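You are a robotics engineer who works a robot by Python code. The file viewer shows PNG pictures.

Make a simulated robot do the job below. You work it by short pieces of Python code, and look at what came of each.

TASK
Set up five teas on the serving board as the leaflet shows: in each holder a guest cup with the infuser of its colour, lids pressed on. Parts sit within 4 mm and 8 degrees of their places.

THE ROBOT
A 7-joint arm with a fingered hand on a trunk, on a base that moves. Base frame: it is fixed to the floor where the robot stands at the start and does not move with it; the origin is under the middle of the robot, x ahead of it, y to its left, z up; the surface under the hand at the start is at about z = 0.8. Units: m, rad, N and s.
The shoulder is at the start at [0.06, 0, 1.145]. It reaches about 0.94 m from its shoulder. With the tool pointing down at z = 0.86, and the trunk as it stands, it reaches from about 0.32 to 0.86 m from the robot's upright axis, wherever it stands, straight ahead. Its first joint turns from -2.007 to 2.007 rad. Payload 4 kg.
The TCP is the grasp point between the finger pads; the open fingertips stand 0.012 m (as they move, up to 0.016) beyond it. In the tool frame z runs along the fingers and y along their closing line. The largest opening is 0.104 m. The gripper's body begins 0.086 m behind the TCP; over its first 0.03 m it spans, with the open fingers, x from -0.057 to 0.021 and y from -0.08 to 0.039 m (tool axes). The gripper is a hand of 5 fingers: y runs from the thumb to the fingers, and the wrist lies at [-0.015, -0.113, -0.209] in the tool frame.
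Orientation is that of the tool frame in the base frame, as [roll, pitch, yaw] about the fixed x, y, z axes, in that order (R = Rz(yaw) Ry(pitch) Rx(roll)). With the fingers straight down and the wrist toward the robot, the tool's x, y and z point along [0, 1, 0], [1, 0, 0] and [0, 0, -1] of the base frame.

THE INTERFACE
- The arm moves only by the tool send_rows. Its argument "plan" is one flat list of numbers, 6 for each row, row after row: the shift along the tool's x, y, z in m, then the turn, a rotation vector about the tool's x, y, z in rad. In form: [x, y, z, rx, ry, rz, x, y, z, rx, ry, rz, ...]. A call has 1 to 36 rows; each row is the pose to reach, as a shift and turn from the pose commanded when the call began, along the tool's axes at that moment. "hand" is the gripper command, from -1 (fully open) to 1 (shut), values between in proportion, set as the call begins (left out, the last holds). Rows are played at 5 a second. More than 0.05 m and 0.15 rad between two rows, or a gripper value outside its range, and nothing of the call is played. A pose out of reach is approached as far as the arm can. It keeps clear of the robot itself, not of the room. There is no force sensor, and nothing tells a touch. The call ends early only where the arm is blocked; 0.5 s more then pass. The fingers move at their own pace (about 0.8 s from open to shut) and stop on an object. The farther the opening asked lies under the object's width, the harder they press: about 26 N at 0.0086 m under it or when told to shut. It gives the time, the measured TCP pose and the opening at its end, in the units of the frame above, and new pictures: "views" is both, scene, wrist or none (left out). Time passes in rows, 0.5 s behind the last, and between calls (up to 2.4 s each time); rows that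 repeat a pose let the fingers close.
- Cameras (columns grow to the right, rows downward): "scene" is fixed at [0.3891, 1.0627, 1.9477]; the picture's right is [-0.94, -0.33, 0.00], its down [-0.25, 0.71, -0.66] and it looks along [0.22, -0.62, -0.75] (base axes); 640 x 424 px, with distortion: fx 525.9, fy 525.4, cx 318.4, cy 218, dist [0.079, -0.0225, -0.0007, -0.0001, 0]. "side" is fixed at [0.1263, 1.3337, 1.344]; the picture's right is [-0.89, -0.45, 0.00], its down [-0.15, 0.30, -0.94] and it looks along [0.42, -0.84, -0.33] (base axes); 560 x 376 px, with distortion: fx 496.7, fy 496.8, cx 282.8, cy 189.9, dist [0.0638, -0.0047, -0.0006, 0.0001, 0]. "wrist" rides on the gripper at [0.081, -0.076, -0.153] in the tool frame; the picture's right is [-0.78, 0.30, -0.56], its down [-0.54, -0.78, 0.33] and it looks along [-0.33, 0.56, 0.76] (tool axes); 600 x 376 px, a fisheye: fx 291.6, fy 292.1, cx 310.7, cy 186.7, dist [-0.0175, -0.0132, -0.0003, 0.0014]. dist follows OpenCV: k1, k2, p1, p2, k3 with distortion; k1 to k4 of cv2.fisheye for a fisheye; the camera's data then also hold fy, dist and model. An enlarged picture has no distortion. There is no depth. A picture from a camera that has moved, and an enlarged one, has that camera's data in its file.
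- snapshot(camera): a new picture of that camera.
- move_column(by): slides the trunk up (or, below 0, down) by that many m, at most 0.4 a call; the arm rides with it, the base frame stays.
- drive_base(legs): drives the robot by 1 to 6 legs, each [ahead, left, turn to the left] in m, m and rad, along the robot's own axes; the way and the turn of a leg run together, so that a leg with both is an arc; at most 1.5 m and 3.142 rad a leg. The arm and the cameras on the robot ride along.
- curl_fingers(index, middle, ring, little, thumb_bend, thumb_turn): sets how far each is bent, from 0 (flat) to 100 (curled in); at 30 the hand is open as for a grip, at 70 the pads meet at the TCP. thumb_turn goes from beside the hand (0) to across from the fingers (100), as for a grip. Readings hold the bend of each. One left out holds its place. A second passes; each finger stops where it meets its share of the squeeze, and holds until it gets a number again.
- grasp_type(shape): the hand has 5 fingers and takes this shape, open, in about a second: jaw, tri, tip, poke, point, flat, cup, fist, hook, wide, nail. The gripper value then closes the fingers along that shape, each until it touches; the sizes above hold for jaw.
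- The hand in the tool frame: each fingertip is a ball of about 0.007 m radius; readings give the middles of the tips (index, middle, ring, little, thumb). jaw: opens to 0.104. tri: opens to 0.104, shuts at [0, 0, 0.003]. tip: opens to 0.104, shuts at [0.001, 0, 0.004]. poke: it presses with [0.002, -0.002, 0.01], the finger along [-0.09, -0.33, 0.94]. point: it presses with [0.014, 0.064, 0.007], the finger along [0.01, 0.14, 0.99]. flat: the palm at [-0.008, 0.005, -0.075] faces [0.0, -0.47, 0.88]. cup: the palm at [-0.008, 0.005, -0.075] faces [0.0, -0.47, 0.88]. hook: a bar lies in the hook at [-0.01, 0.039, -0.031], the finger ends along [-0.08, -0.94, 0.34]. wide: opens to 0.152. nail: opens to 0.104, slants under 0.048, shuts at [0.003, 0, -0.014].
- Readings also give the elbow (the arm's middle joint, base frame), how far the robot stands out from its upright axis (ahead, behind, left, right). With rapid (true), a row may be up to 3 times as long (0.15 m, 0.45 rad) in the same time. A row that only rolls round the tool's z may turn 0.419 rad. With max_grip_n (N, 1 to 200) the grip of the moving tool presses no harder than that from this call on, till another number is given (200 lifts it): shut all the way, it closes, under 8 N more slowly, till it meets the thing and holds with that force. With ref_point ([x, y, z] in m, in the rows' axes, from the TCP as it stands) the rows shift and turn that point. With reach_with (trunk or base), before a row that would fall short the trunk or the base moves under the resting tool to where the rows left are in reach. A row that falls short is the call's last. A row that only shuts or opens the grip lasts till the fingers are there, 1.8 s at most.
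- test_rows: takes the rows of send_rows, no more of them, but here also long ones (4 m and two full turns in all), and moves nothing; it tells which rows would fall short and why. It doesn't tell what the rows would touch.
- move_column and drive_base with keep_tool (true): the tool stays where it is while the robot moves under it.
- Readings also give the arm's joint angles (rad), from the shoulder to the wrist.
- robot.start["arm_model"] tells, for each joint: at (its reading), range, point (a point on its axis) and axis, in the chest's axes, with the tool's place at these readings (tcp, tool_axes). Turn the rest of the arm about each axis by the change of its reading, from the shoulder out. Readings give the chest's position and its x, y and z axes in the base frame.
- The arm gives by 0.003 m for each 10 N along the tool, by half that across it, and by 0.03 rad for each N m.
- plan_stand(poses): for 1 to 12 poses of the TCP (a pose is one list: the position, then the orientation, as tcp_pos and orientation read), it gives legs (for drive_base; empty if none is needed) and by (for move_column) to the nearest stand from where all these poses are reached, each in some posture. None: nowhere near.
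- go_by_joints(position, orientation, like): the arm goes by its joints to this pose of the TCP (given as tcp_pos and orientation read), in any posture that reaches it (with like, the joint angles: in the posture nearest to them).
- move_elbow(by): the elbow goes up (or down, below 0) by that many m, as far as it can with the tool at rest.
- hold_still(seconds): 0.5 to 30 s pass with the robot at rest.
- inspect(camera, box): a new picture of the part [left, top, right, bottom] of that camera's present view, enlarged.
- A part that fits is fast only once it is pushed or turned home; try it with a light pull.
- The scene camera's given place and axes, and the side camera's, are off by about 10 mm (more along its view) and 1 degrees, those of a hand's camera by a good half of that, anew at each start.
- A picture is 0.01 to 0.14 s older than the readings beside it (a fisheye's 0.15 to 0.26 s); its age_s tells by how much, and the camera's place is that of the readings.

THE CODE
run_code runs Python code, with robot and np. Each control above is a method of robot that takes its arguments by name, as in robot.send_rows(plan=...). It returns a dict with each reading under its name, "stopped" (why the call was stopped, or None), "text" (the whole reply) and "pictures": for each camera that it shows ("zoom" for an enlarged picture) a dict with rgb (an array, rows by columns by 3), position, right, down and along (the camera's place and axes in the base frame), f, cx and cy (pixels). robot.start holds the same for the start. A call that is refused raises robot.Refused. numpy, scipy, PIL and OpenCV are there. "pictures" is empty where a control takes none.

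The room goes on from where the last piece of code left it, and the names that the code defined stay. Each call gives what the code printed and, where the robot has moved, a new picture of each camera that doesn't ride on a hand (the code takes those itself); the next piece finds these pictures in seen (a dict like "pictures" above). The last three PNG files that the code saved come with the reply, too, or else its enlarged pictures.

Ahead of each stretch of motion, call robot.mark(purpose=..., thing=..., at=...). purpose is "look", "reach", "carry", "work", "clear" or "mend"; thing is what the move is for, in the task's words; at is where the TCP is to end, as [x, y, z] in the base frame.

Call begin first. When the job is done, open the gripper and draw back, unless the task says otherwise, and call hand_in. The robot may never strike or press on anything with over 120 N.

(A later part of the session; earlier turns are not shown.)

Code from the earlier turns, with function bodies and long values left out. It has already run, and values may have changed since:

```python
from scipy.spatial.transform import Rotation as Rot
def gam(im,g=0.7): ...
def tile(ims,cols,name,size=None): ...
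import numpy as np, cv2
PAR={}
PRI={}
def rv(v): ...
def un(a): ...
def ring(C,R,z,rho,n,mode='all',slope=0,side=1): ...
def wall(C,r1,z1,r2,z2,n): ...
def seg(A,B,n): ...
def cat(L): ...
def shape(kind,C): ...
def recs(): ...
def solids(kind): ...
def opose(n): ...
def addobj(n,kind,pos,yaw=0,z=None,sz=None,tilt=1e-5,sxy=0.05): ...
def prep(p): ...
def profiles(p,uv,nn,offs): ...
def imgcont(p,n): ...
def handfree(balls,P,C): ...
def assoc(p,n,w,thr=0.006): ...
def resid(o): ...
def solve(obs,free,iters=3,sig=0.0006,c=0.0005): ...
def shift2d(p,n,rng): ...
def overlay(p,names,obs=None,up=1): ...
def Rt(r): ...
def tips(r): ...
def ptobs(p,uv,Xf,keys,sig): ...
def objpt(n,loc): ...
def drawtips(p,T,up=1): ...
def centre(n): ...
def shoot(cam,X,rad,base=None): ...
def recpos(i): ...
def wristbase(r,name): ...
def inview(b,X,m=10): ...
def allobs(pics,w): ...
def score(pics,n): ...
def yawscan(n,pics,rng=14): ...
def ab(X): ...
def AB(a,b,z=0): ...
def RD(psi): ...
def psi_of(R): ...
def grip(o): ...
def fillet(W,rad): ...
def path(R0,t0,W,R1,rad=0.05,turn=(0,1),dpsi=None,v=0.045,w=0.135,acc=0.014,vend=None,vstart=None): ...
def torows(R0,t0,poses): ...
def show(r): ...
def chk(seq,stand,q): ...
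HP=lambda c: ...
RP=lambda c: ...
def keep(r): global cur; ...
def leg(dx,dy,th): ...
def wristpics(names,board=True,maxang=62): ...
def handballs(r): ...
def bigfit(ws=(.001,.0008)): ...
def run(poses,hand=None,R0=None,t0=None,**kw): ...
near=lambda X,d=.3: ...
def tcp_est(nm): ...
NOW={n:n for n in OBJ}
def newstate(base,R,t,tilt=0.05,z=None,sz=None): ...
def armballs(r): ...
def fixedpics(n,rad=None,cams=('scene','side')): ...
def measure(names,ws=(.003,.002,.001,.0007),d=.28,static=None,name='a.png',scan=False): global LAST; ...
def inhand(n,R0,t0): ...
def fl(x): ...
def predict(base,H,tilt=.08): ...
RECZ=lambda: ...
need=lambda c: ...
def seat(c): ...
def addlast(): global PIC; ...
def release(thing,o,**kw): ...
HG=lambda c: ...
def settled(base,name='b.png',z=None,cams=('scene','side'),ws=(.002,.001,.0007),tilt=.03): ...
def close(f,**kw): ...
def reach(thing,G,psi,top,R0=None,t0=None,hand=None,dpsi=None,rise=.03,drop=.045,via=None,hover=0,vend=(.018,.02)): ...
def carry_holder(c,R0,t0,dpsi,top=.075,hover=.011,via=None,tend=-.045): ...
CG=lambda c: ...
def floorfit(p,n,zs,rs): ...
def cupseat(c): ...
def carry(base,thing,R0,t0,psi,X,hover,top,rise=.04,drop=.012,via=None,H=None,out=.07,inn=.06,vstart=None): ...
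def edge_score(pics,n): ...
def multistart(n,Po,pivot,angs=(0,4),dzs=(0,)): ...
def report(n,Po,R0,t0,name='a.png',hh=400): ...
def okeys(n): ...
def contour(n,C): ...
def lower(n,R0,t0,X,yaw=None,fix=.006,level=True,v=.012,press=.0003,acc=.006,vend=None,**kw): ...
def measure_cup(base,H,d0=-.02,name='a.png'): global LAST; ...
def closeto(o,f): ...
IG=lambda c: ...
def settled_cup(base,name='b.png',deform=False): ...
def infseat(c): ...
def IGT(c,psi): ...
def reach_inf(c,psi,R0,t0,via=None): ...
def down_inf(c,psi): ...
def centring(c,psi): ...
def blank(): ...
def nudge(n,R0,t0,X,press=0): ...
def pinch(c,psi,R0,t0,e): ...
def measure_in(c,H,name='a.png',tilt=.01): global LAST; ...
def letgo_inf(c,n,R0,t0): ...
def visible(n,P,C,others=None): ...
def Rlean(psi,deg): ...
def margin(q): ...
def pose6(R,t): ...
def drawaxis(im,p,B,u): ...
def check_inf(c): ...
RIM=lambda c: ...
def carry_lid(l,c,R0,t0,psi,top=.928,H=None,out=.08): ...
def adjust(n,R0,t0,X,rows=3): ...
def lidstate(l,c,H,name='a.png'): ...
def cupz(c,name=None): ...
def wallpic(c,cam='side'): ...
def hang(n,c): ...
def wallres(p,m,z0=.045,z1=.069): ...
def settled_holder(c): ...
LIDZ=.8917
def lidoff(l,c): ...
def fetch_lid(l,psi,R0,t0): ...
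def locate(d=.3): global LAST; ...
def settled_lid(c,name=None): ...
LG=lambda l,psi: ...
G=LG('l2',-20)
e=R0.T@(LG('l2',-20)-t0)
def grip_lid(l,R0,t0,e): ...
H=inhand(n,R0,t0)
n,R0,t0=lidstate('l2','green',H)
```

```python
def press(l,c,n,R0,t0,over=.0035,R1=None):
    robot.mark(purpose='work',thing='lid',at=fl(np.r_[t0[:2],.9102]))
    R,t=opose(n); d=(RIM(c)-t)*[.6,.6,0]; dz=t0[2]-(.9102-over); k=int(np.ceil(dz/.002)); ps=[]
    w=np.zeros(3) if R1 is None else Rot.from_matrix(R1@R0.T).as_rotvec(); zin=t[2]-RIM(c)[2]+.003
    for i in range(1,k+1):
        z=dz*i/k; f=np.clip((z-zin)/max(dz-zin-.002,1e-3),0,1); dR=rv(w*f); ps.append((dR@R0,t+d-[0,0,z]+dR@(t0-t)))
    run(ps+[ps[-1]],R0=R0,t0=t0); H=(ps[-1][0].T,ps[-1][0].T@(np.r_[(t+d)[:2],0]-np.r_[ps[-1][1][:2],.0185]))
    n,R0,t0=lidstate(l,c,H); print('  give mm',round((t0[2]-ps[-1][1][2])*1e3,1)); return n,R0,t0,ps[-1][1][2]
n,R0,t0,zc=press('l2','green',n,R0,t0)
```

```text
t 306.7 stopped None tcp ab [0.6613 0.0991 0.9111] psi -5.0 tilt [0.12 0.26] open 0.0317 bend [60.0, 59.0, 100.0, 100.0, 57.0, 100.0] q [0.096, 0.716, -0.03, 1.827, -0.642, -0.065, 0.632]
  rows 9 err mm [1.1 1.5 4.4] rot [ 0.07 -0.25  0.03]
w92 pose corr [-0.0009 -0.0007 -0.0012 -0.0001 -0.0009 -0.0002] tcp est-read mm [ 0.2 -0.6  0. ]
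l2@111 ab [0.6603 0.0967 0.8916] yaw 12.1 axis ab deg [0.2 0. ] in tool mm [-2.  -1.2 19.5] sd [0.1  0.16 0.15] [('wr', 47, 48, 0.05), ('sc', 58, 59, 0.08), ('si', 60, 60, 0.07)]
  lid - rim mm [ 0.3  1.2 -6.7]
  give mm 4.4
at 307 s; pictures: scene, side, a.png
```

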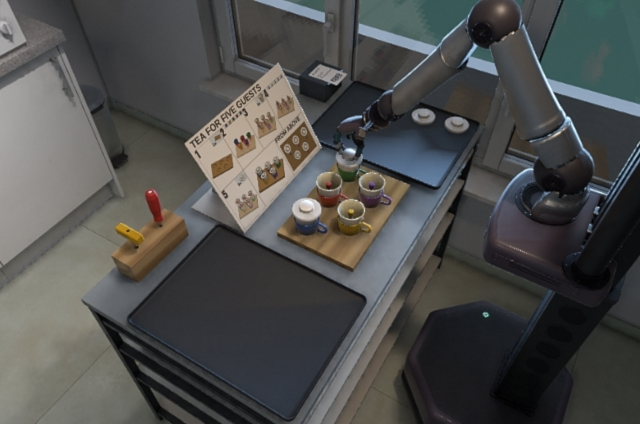

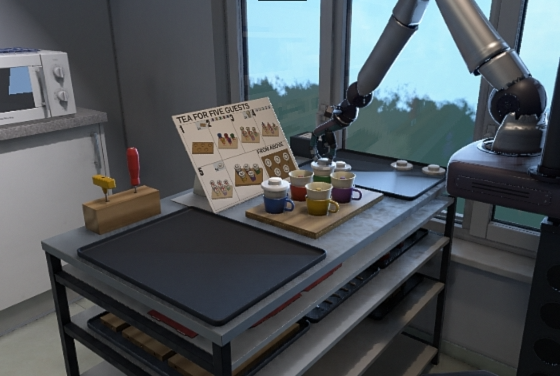

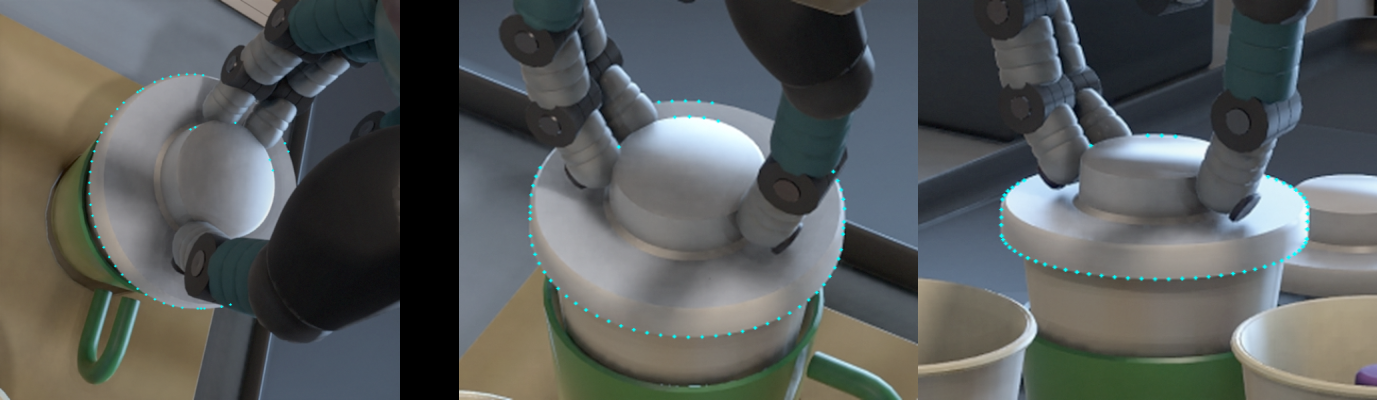

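```python
l,c='l2','green'
H=inhand(n,R0,t0)
tz=t0.copy(); tz[2]=zc
robot.mark(purpose='work',thing='lid',at=fl(tz+[0,0,.011]))
run([(R0,t0+[0,0,z]) for z in (.003,.006,.009,.011)],R0=R0,t0=t0)
n,R0,t0=lidstate(l,c,H)
print(cur['tcp_pos'],cur['opening'])
lidoff(l,c)
Po=cupz(c,'b.png')
```

```text
t 308.0 stopped None tcp ab [0.6614 0.0955 0.9181] psi -5.1 tilt [-0.13  0.28] open 0.0316 bend [59.0, 59.0, 100.0, 100.0, 57.0, 100.0] q [0.124, 0.696, 0.002, 1.831, -0.651, -0.038, 0.625]
  rows 4 err mm [-0.9 -2.9 -4. ] rot [ 0.04  0.21 -0.02]
w93 pose corr [-0.0015  0.0005 -0.0008  0.0008  0.0001 -0.0012] tcp est-read mm [ 0.4  2.5 -0.9]
l2@112 ab [0.6596 0.0964 0.898 ] yaw 12.1 axis ab deg [-0.  -0.3] in tool mm [-1.8 -1.4 19.2] sd [0.1  0.17 0.14] [('wr', 52, 54, 0.14), ('sc', 60, 60, 0.12), ('si', 61, 61, 0.08)]
  lid - rim mm [-0.3  0.9 -0.3]
[0.6667, -0.045, 0.9181] 0.0316
  lid off nominal mm [1.  1.4] z 0.898 axis [-0.  -0.3]
  cup wall [('scene', array([-1.05, -0.57]), 'rise mm', np.float64(5.9)), ('side', array([-0.91, -0.67]), 'rise mm', np.float64(5.8))]
at 308 s; pictures: scene, side, a.png, b.png
```

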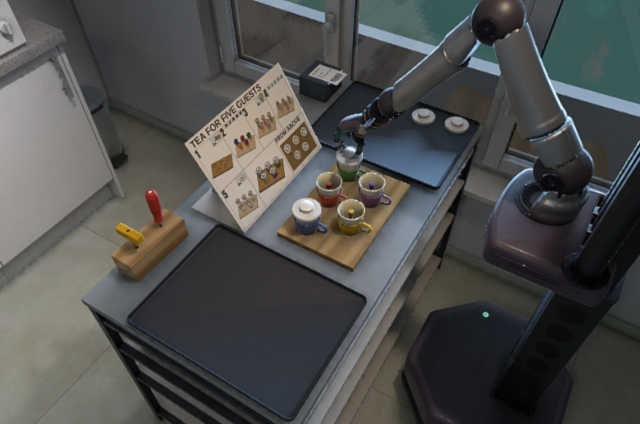

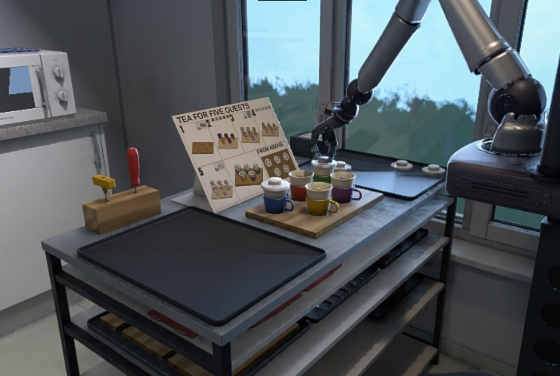

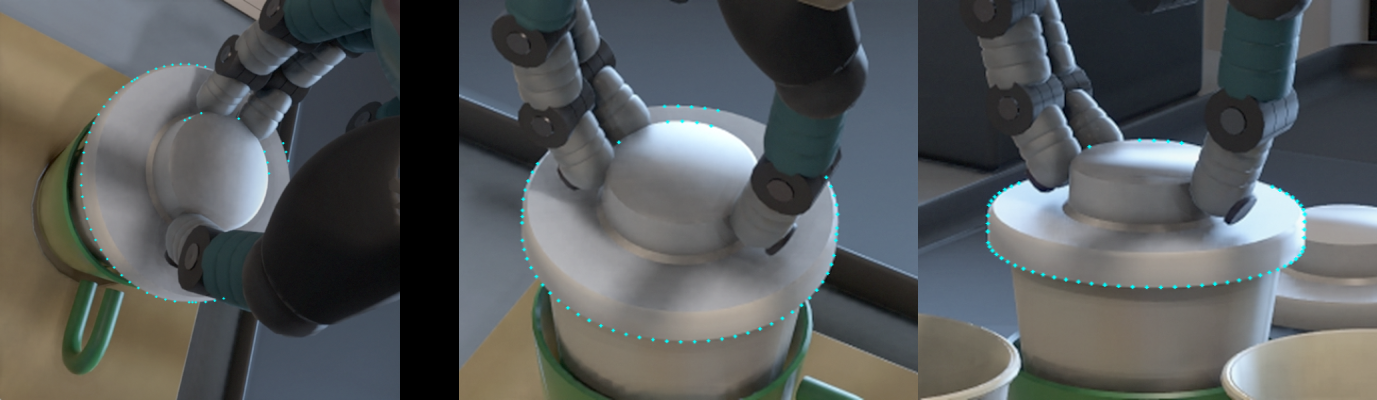

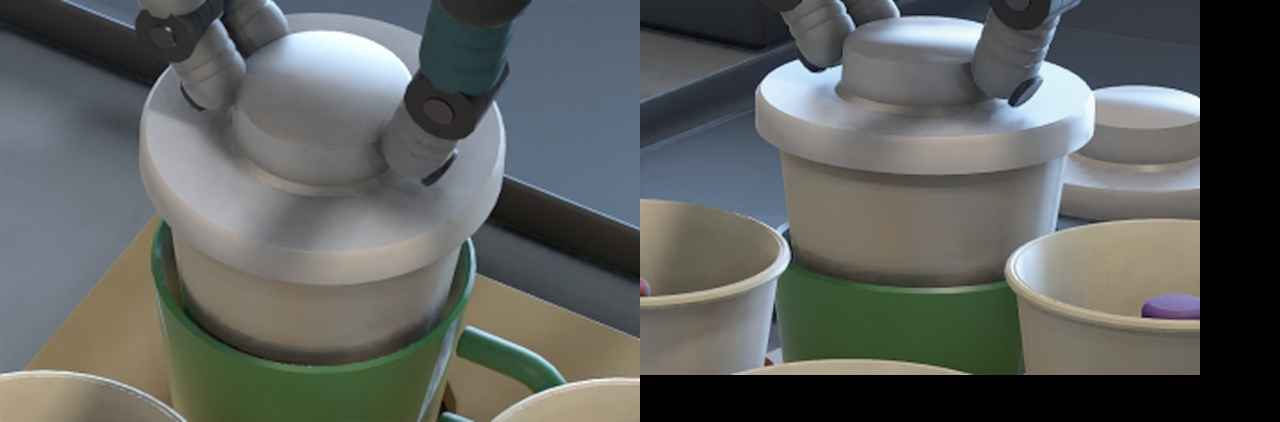

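```python
X=seat(c)+AB(.001,.0005,0)-AB(0,0,0); X[2]=LIDZ
H=inhand(n,R0,t0)
robot.mark(purpose='work',thing='lid',at=fl(t0+X-opose(n)[1]))
adjust(n,R0,t0,X,rows=4)
n,R0,t0=lidstate(l,c,H); lidoff(l,c); Po=settled_holder(c)
```

```text
t 309.0 stopped None tcp ab [0.6626 0.0959 0.9135] psi -5.2 tilt [ 0.2  -0.24] open 0.0316 bend [59.0, 59.0, 100.0, 100.0, 57.0, 100.0] q [0.086, 0.71, -0.042, 1.831, -0.637, -0.063, 0.627]
  rows 4 err mm [ 1.1 -1.7  2.6] rot [-0.14 -0.41 -0.17]
w94 pose corr [-0.0008 -0.0012 -0.0014  0.001  -0.0009 -0.0008] tcp est-read mm [-0.6  1.7 -0.7]
l2@114 ab [0.6605 0.0955 0.8923] yaw 11.9 axis ab deg [-0.1 -0.1] in tool mm [-1.9 -1.1 20.5] sd [0.1  0.16 0.14] [('wr', 49, 51, 0.1), ('sc', 59, 61, 0.08), ('si', 60, 60, 0.06)]
  lid - rim mm [ 0.5  0.  -6.1]
  lid off nominal mm [1.9 0.4] z 0.8923 axis [-0.1 -0.1]
  holder green off mm [1.7 0.8] yaw 179.7 [('sc', 59, 0.16), ('si', 15, 0.04)]
at 309 s; pictures: scene, side, a.png
```

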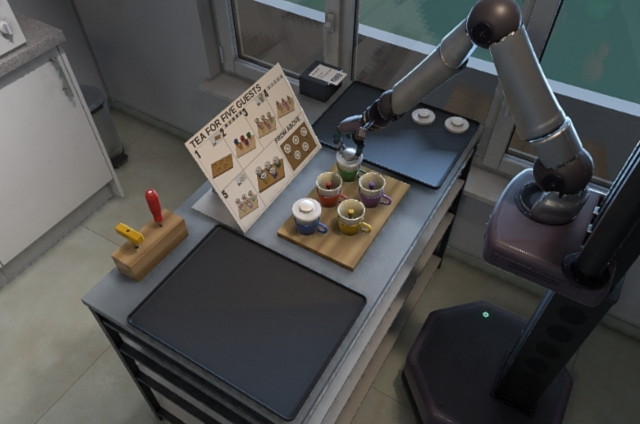

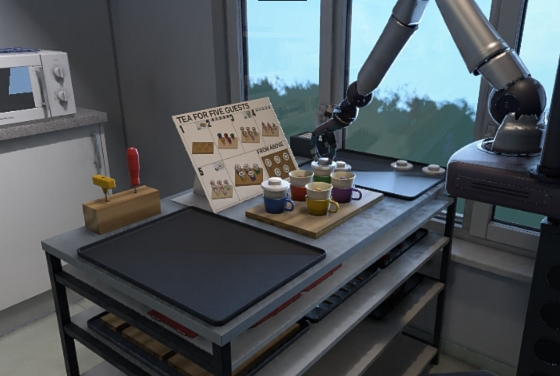

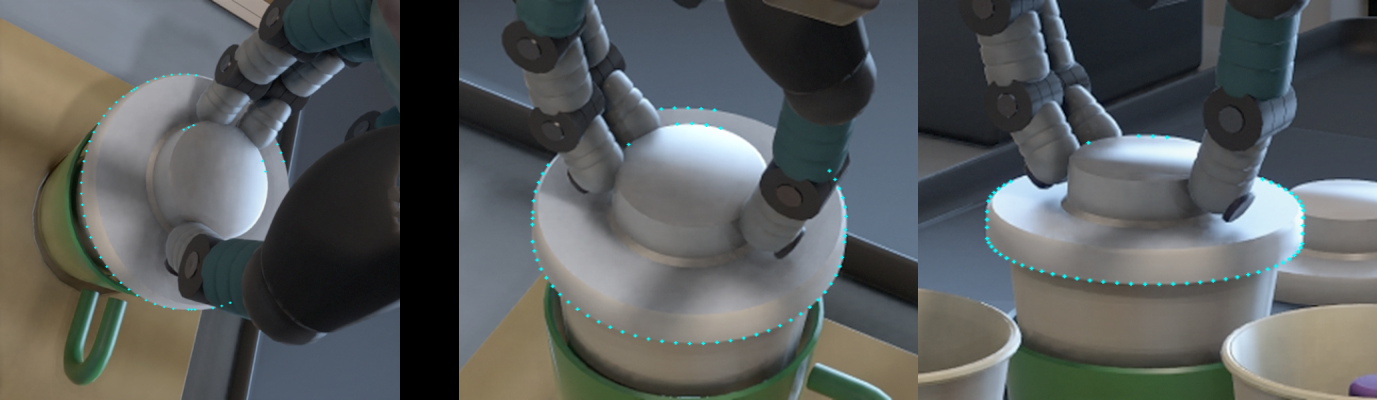

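```python
for ll in ('l3','l4','l5'):
    print(ll,NOW[ll],ab(opose(NOW[ll])[1]),opose(NOW[ll])[1])
print(PAR['s_lid'])
print(LG('l4',-20), ab(LG('l4',-20)))
```

```text
l3 l3 [[ 0.584  -0.2957  0.8063]] [ 0.5092 -0.4114  0.8063]
l4 l4 [[ 0.7539 -0.1492  0.8063]] [ 0.706  -0.3036  0.8063]
l5 l5 [[ 0.4707 -0.3111  0.8063]] [ 0.3952 -0.4027  0.8063]
[0.039  0.0081 0.019  0.0208]
[ 0.7067 -0.304   0.8263] [[ 0.7546 -0.1495  0.8263]]
at 309 s; pictures: none, as the robot has not moved
```

```python
release('lid',.058)
l='l4'
R0,t0,e=fetch_lid(l,-20,R0,t0)
Po=settled_lid('green'); Po=settled_holder('green')
ims=[gam(shoot(cam,opose(NOW[l])[1]+[0,0,.015],.055)['rgb']) for cam in ('scene','side')]
tile(ims,2,'a.png')
```

```text
t 310.5 stopped None tcp ab [0.6622 0.0973 0.9112] psi -5.2 tilt [ 0.07 -0.26] open 0.0589 bend [48.0, 48.0, 95.0, 96.0, 47.0, 99.0] q [0.084, 0.712, -0.045, 1.831, -0.637, -0.065, 0.627]
t 314.3 stopped None tcp ab [ 0.7549 -0.1488  0.8445] psi -20.1 tilt [-0.09 -0.08] open 0.0589 bend [48.0, 48.0, 95.0, 96.0, 47.0, 99.0] q [0.684, 1.196, 0.393, 1.14, -0.778, 0.26, 0.396]
  rows 12 err mm [0.4 0.5 0.2] rot [-0.08  0.09 -0.11]
w95 tcp est [ 0.7536 -0.1483  0.844 ] est-read mm [-1.2  0.8 -0.5] 1
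t 315.5 stopped None tcp ab [ 0.7542 -0.1511  0.8256] psi -20.1 tilt [-0.09 -0.08] open 0.0589 bend [48.0, 48.0, 95.0, 96.0, 47.0, 99.0] q [0.677, 1.234, 0.377, 1.115, -0.78, 0.239, 0.394]
  rows 4 err mm [-0.8 -1.6 -0.7] rot [-0.08  0.09 -0.11]
w96 tcp est [ 0.7544 -0.15    0.827 ] est-read mm [0.4 1.1 1.4] 1
off [0.5 0.1 0.7]
  lid off nominal mm [1.9 0.8] z 0.8925 axis [ 0. -0.]
    [('sc', 97, 0.07), ('si', 88, 0.08)]
  holder green off mm [1.7 1. ] yaw 179.3 [('sc', 58, 0.19), ('si', 15, 0.05)]
at 316 s; pictures: scene, side, a.png
```

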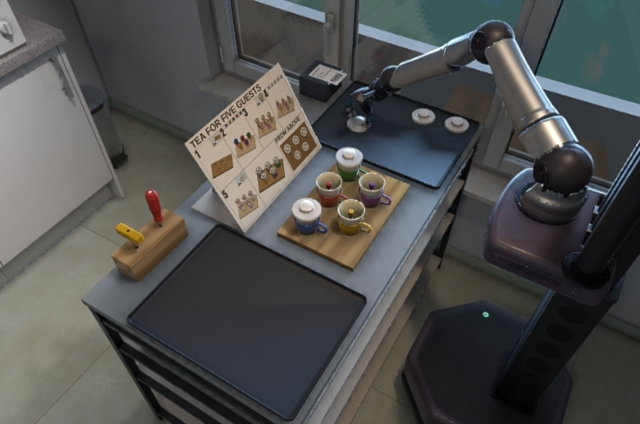

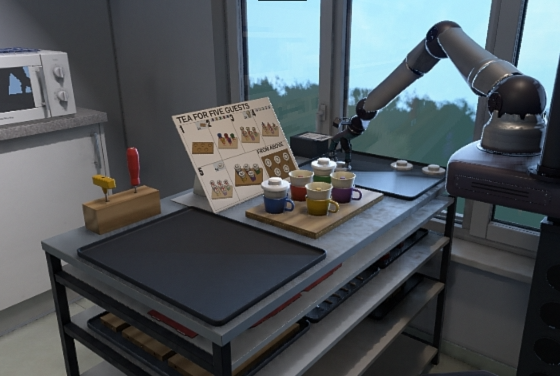

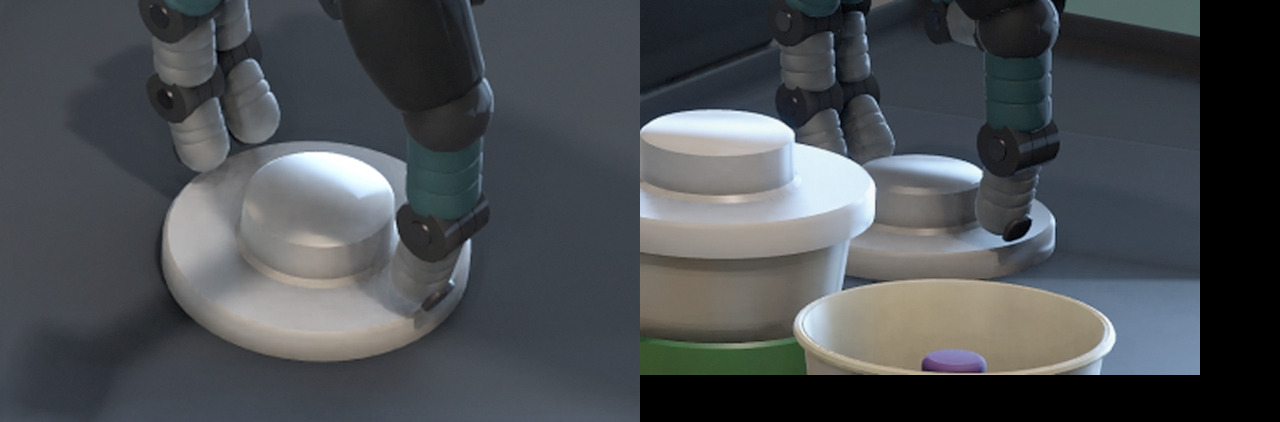

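```python
n,R0,t0=grip_lid(l,R0,t0,e)
```

```text
t 317.6 stopped None tcp ab [ 0.7541 -0.1512  0.8255] psi -20.1 tilt [ 0.02 -0.15] open 0.0321 bend [58.0, 59.0, 98.0, 100.0, 55.0, 100.0] q [0.677, 1.234, 0.375, 1.115, -0.78, 0.239, 0.396]
  tips [[0.0087, 0.022, 0.0043], [-0.0082, 0.0207, 0.0045], [-0.0003, -0.0256, 0.0021]]
w97 pose corr [-0.0006  0.0002  0.0001  0.0001  0.0005 -0.0001] tcp est-read mm [0.3 0.4 0.2]
l4@119 ab [ 0.7534 -0.1496  0.8064] yaw 12.1 axis ab deg [ 1.1 -0.4] in tool mm [ 0.7 -1.2 19.3] sd [0.14 0.35 0.23] [('wr', 50, 51, 0.07), ('sc', 61, 61, 0.07), ('si', 47, 64, 0.11)]
at 318 s; pictures: scene, side, a.png
```

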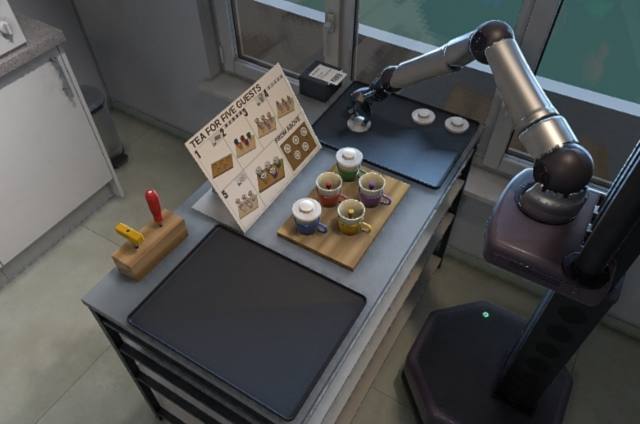

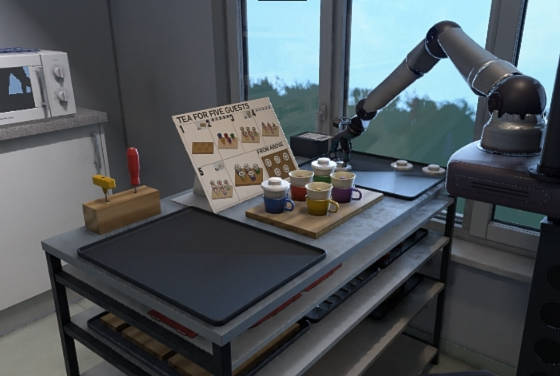

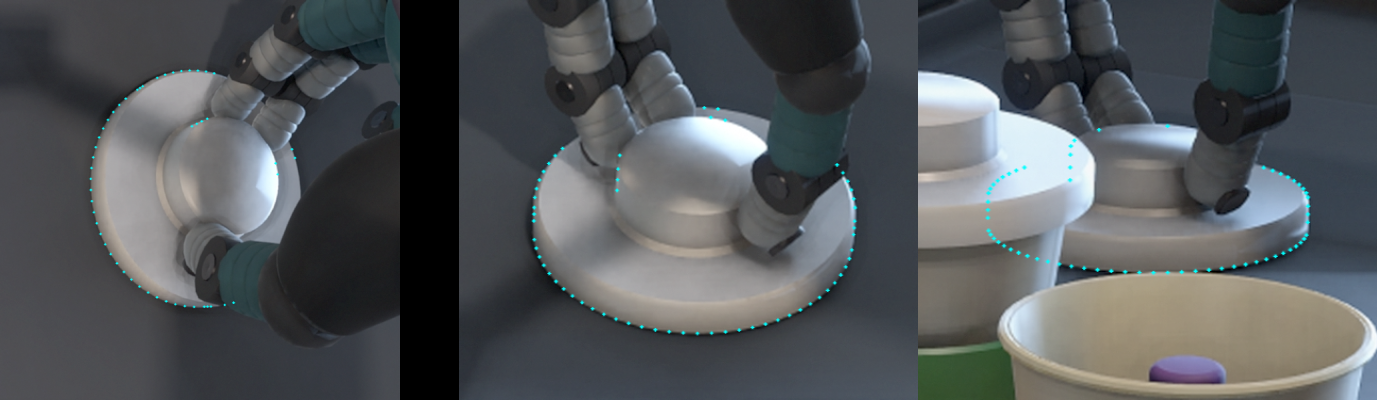

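```python
c='red'
H=carry_lid(l,c,R0,t0,0,top=.93,out=.09)
n,R0,t0=lidstate(l,c,H)
print(ab(RIM(c)-seat(c))*1e3)
```

```text
t 321.7 stopped None tcp ab [0.6627 0.2147 0.925 ] psi -0.2 tilt [ 0.01 -0.12] open 0.0309 bend [59.0, 60.0, 100.0, 100.0, 57.0, 100.0] q [-0.262, 0.691, -0.168, 1.822, -0.742, -0.007, 0.913]
  rows 14 err mm [2.4 1.2 0.8] rot [-0.12 -0.01 -0.17]
w98 pose corr [-0.0007 -0.0004  0.0002 -0.0006 -0.0021 -0.0016] tcp est-read mm [0.2 0.3 0.1]
l4@120 ab [0.6618 0.2149 0.9049] yaw 31.8 axis ab deg [-0.1  1.1] in tool mm [-0.2 -1.  20.1] sd [0.11 0.18 0.16] [('wr', 50, 51, 0.21), ('sc', 58, 58, 0.07), ('si', 60, 60, 0.07)]
  lid - rim mm [2.4 1.1 6.6]
[[ 0.8532 -0.9849 81.9002]]
at 322 s; pictures: scene, side, a.png
```

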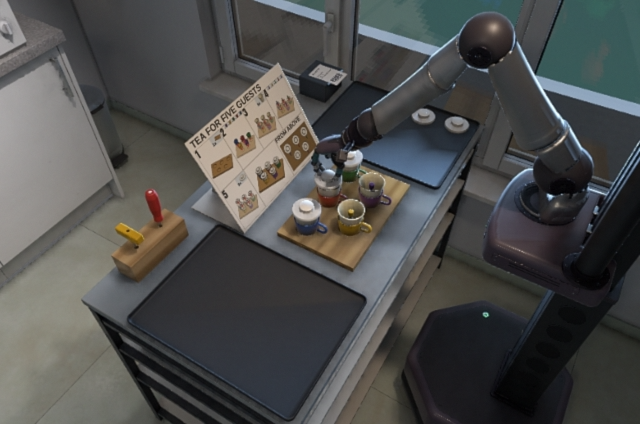

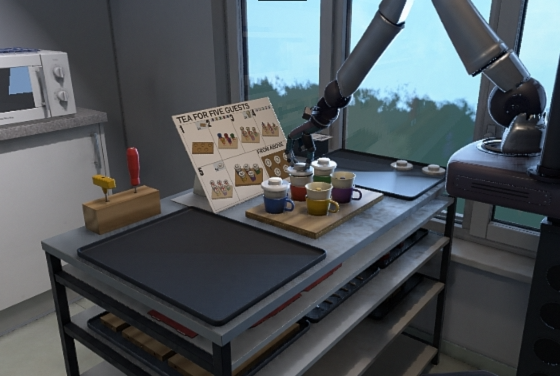

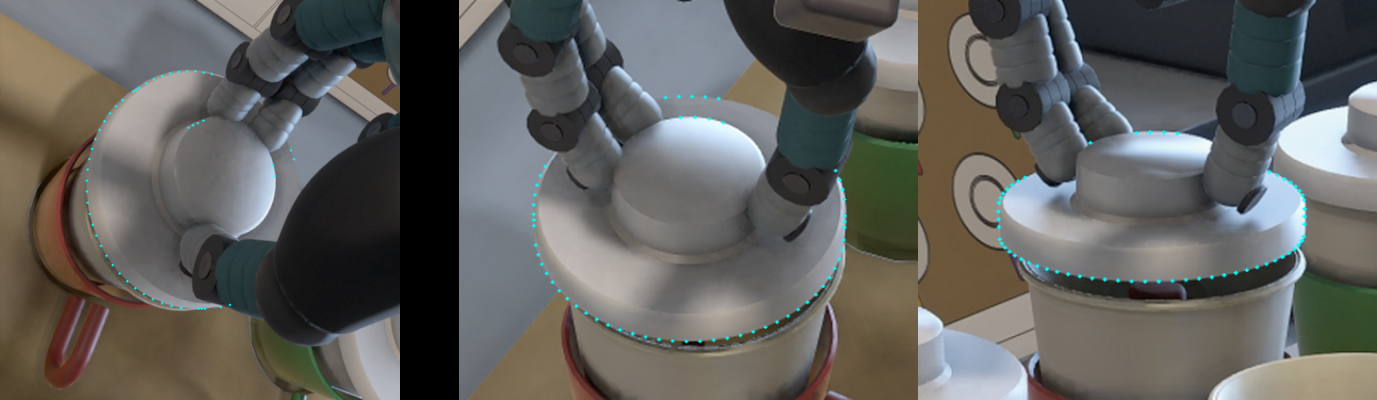

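```python
H=inhand(n,R0,t0); adjust(n,R0,t0,RIM(c)+[0,0,.002]); n,R0,t0=lidstate(l,c,H)
```

```text
t 322.8 stopped None tcp ab [0.661  0.2117 0.9209] psi -0.1 tilt [0.1  1.15] open 0.0309 bend [59.0, 60.0, 100.0, 100.0, 57.0, 100.0] q [-0.229, 0.696, -0.145, 1.831, -0.747, -0.03, 0.908]
  rows 3 err mm [ 0.1 -2.   0.4] rot [ 0.11  0.07 -0.11]
w99 pose corr [ 0.0004  0.0001 -0.0004  0.0025 -0.0018 -0.0009] tcp est-read mm [-0.6 -0.5  0.2]
l4@121 ab [0.6597 0.2121 0.9006] yaw 31.7 axis ab deg [ 0.3 -0. ] in tool mm [ 0.6 -0.9 20.5] sd [0.11 0.18 0.16] [('wr', 49, 52, 0.23), ('sc', 60, 60, 0.09), ('si', 60, 60, 0.07)]
  lid - rim mm [ 0.2 -1.7  2.3]
at 323 s; pictures: scene, side, a.png
```

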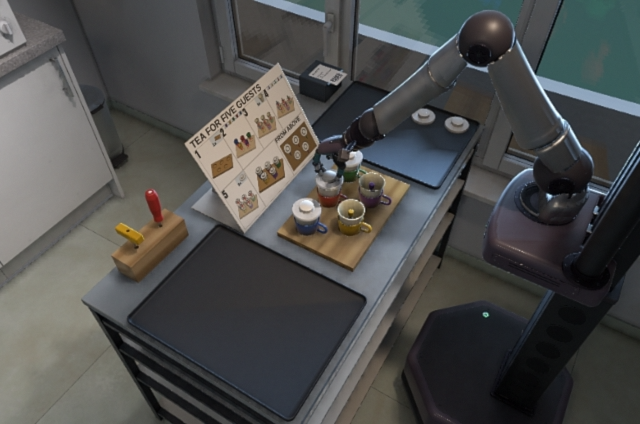

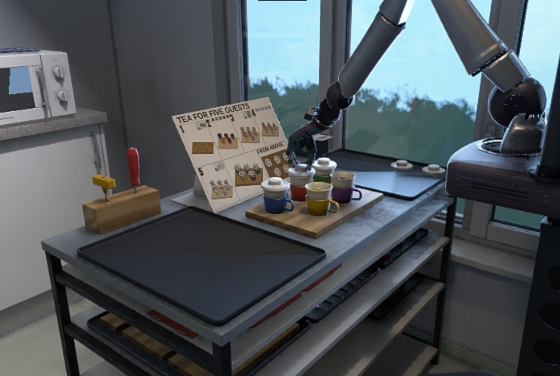

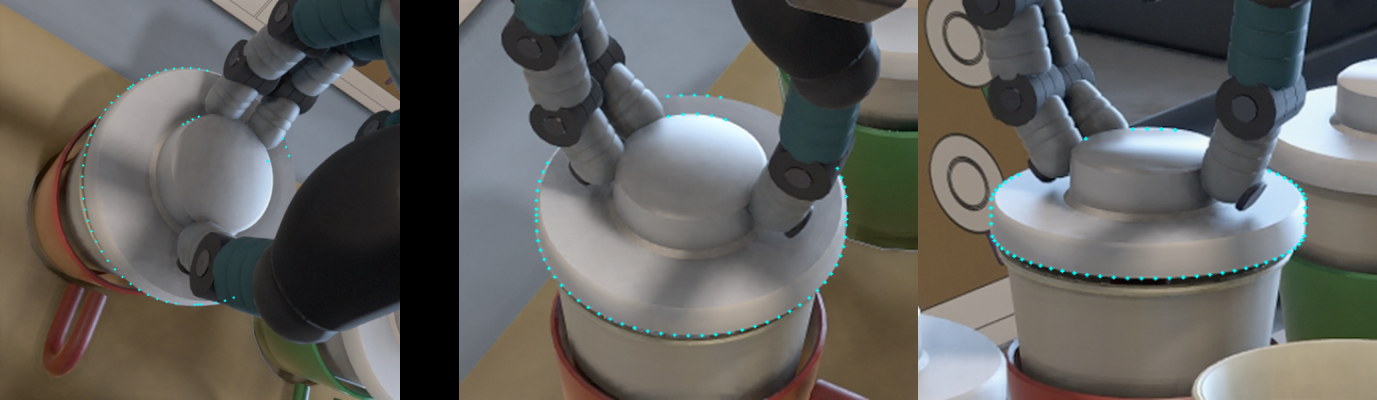

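```python
n,R0,t0,zc=press(l,c,n,R0,t0,R1=RD(0)); lidoff(l,c); Po=settled_holder(c)
```

```text
t 324.9 stopped None tcp ab [0.6613 0.2131 0.9105] psi -0.1 tilt [0.44 0.26] open 0.0318 bend [59.0, 60.0, 100.0, 100.0, 57.0, 100.0] q [-0.314, 0.733, -0.239, 1.831, -0.707, -0.075, 0.915]
  rows 9 err mm [1.  0.4 3.8] rot [ 0.26 -0.44 -0.12]
w100 pose corr [-0.0003  0.0001 -0.001   0.0009 -0.0019 -0.0001] tcp est-read mm [-0.4  0.7 -0.6]
l4@122 ab [0.6593 0.2142 0.8917] yaw 12.0 axis ab deg [ 0.  -0.1] in tool mm [ 0.4 -1.5 18.2] sd [0.11 0.16 0.15] [('wr', 47, 50, 0.04), ('sc', 58, 58, 0.07), ('si', 59, 60, 0.08)]
  lid - rim mm [-0.2  0.4 -6.7]
  give mm 3.2
  lid off nominal mm [ 0.7 -0.6] z 0.8917 axis [ 0.  -0.1]
  holder red off mm [-0.4  0.2] yaw 181.0 [('sc', 59, 0.14), ('si', 23, 0.18)]
at 325 s; pictures: scene, side, a.png
```

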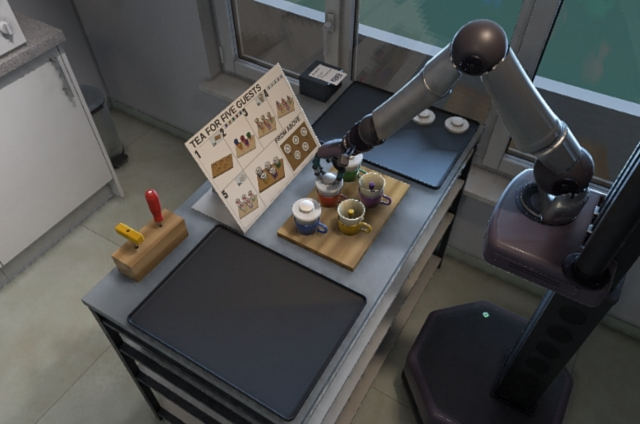

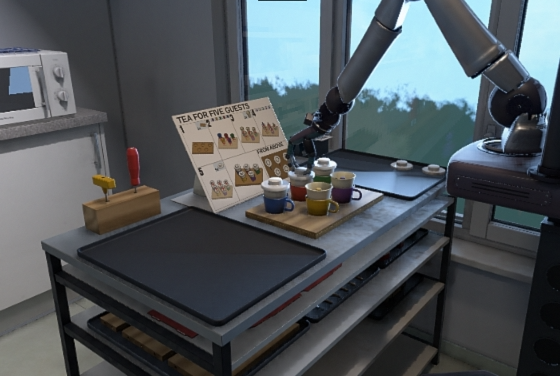

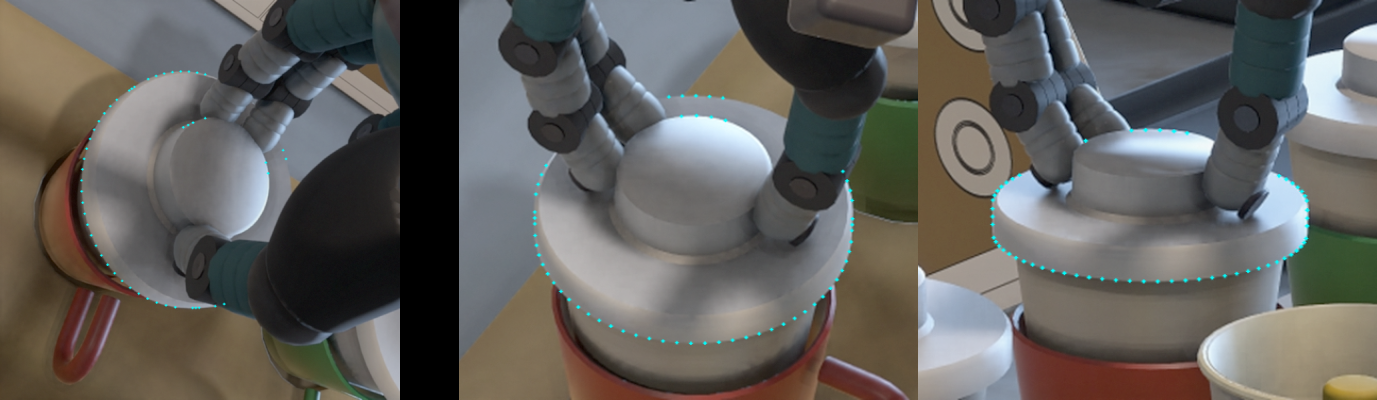

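```python
def pull(l,c,n,R0,t0,zc):
    H=inhand(n,R0,t0); up=(t0[2]-zc)+.0063
    robot.mark(purpose='work',thing='lid',at=fl(np.r_[t0[:2],zc+up]))
    run([(R0,t0+[0,0,up*f]) for f in (.27,.55,.82,1)],R0=R0,t0=t0)
    n,R0,t0=lidstate(l,c,H); lidoff(l,c); cupz(c,'b.png'); return n,R0,t0
def setback(l,c,n,R0,t0,da,db):
    X=seat(c)+AB(da,db,0)-AB(0,0,0); X[2]=LIDZ-.0003
    H=inhand(n,R0,t0)
    robot.mark(purpose='work',thing='lid',at=fl(t0+X-opose(n)[1]))
    adjust(n,R0,t0,X,rows=4)
    n,R0,t0=lidstate(l,c,H); lidoff(l,c); settled_holder(c); return n,R0,t0
n,R0,t0=pull(l,c,n,R0,t0,zc)
```

```text
t 326.2 stopped None tcp ab [0.66   0.2121 0.9139] psi -0.2 tilt [0.25 0.18] open 0.0299 bend [59.0, 59.0, 100.0, 100.0, 57.0, 100.0] q [-0.307, 0.717, -0.227, 1.836, -0.71, -0.061, 0.909]
  rows 4 err mm [-1.  -1.4 -5.4] rot [-0.03  0.21 -0.1 ]
w101 pose corr [-0.0015  0.0007 -0.0007  0.0007  0.0001 -0.0014] tcp est-read mm [-0.2  1.9 -1.3]
l4@124 ab [0.6582 0.2151 0.8939] yaw 11.9 axis ab deg [ 0.5 -1.1] in tool mm [ 1.1 -1.3 18.7] sd [0.12 0.17 0.16] [('wr', 50, 51, 0.14), ('sc', 60, 62, 0.15), ('si', 59, 60, 0.07)]
  lid - rim mm [-1.3  1.3 -4.4]
  lid off nominal mm [-0.4  0.3] z 0.8939 axis [ 0.5 -1.1]
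  cup wall [('scene', array([ 0.29, -0.26]), 'rise mm', np.float64(-0.1)), ('side', array([-0.12, -0.27]), 'rise mm', np.float64(1.4))]
at 326 s; pictures: scene, side, a.png, b.png
```

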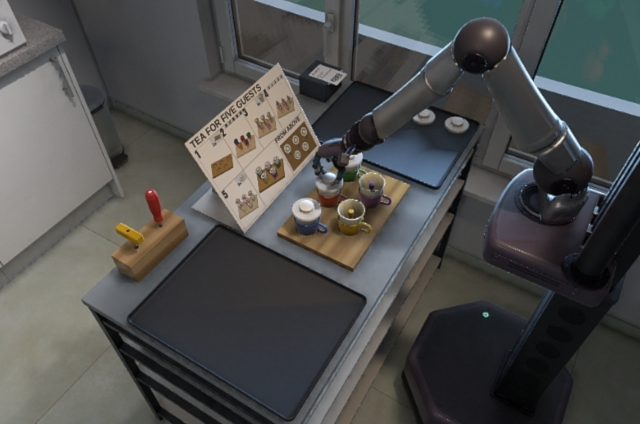

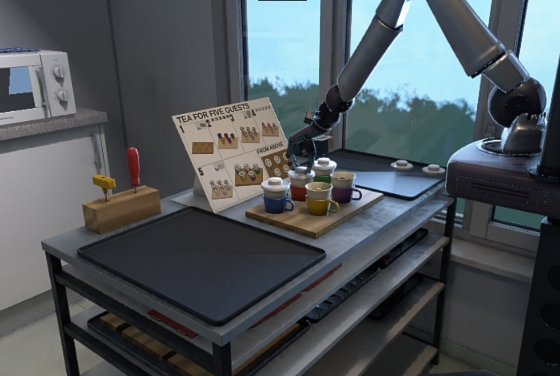

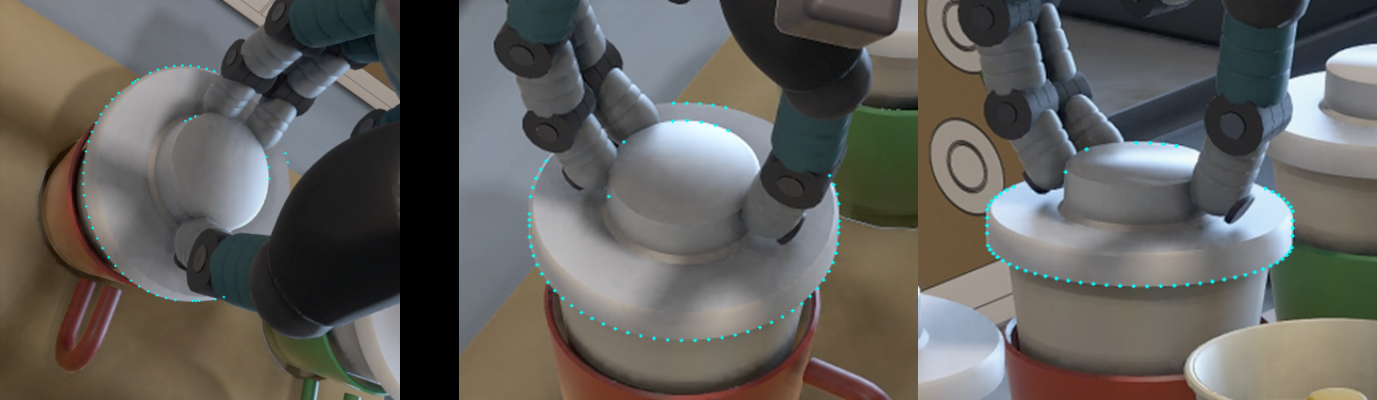

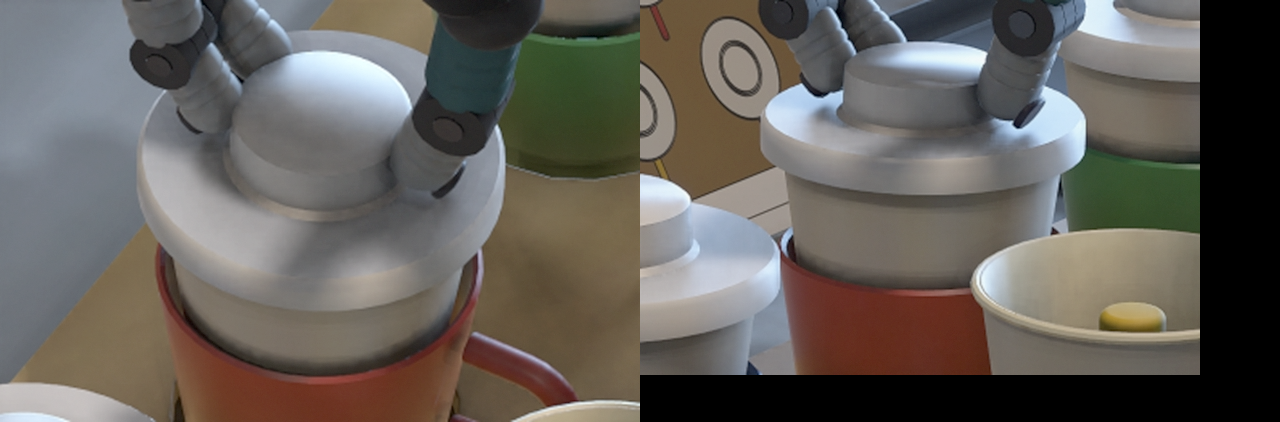

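```python
H=inhand(n,R0,t0)
robot.mark(purpose='work',thing='lid',at=fl(t0+[0,0,.0045]))
run([(R0,t0+[0,0,z]) for z in (.0025,.0045)],R0=R0,t0=t0)
n,R0,t0=lidstate(l,c,H); lidoff(l,c); Po=cupz(c,'b.png')
```

```text
t 327.0 stopped None tcp ab [0.6611 0.2125 0.9202] psi -0.2 tilt [0.25 0.18] open 0.0299 bend [59.0, 59.0, 100.0, 100.0, 57.0, 100.0] q [-0.29, 0.702, -0.208, 1.838, -0.719, -0.045, 0.906]
  rows 2 err mm [ 1.3 -1.7  3.1] rot [ 0.09 -0.05 -0.16]
w102 pose corr [-0.0015 -0.0006  0.0001 -0.0004 -0.0011 -0.0014] tcp est-read mm [-1.2  1.  -1.5]
l4@126 ab [0.6584 0.2144 0.8997] yaw 11.7 axis ab deg [ 0.3 -1.5] in tool mm [ 1.1 -1.3 19. ] sd [0.11 0.16 0.15] [('wr', 47, 51, 0.05), ('sc', 59, 60, 0.1), ('si', 60, 60, 0.07)]
  lid - rim mm [-1.   0.6  1.3]
  lid off nominal mm [-0.2 -0.4] z 0.8997 axis [ 0.3 -1.5]
  cup wall [('scene', array([-0.45, -1.18]), 'rise mm', np.float64(6.0)), ('side', array([-0.7 , -1.24]), 'rise mm', np.float64(7.1))]
at 327 s; pictures: scene, side, a.png, b.png
```

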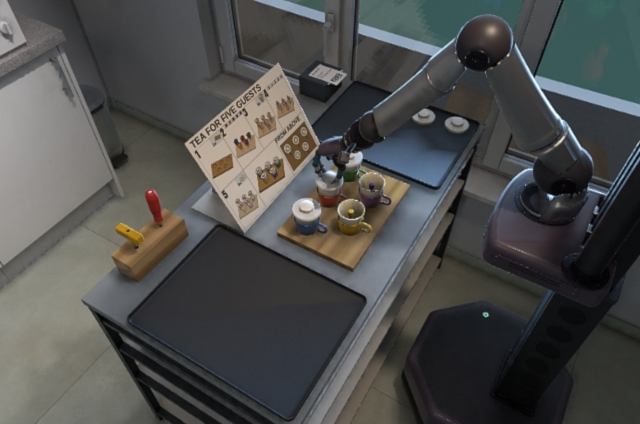

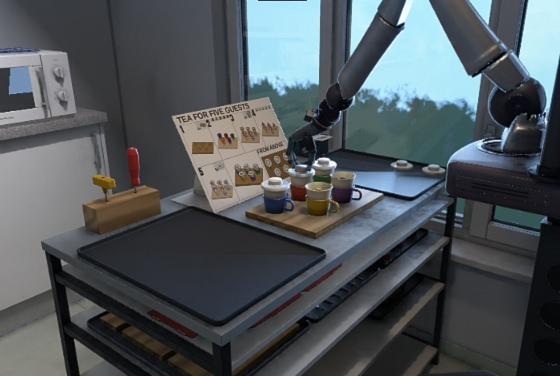

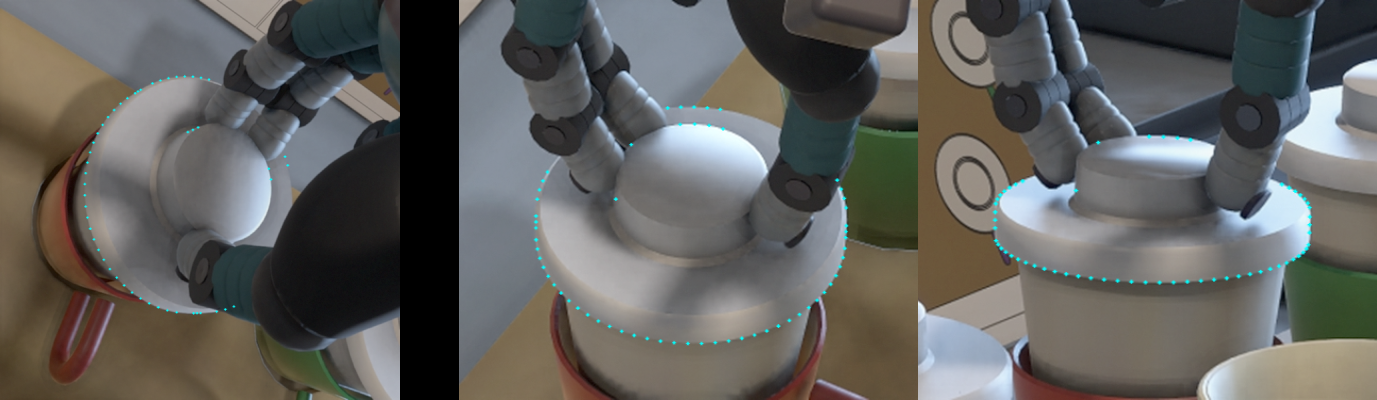

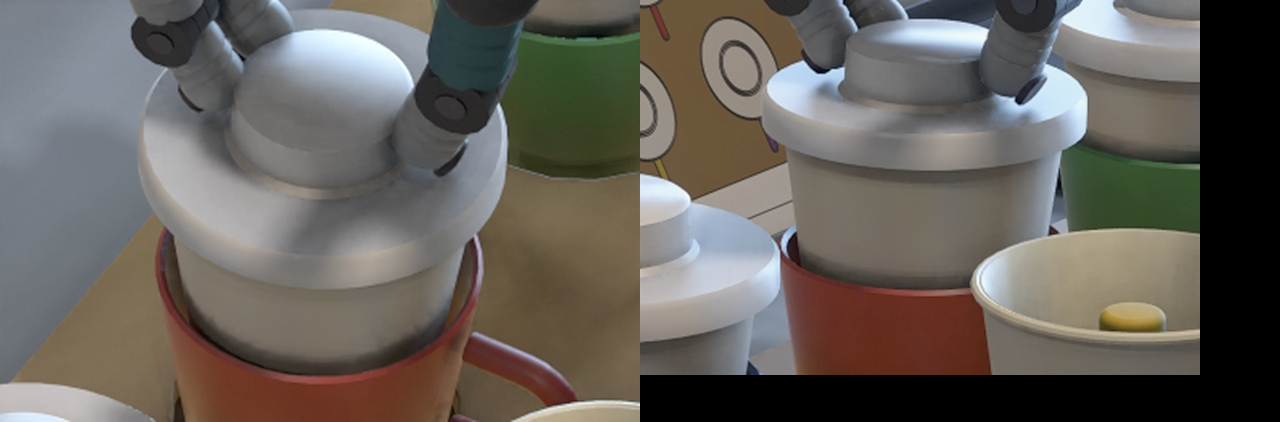

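```python
n,R0,t0=setback(l,c,n,R0,t0,-.0003,-.0004)
```

```text
t 328.0 stopped None tcp ab [0.6586 0.2134 0.9122] psi -0.2 tilt [ 0.19 -1.45] open 0.0298 bend [59.0, 60.0, 100.0, 100.0, 57.0, 100.0] q [-0.365, 0.731, -0.284, 1.836, -0.691, -0.063, 0.911]
  rows 4 err mm [-0.8 -0.1  1.8] rot [ 0.01  0.13 -0.18]
w103 pose corr [ 0.0003 -0.0005 -0.0024  0.0023  0.0013 -0.0028] tcp est-read mm [0.7 0.5 0.1]
l4@128 ab [0.658  0.2141 0.8925] yaw 11.5 axis ab deg [-0.1  0.4] in tool mm [ 0.5 -1.2 19.8] sd [0.11 0.16 0.15] [('wr', 49, 50, 0.09), ('sc', 59, 59, 0.08), ('si', 58, 58, 0.06)]
  lid - rim mm [-1.4  0.4 -5.9]
  lid off nominal mm [-0.6 -0.6] z 0.8925 axis [-0.1  0.4]
  holder red off mm [-0.4  0.2] yaw 180.9 [('sc', 60, 0.11), ('si', 23, 0.17)]
at 328 s; pictures: scene, side, a.png
```

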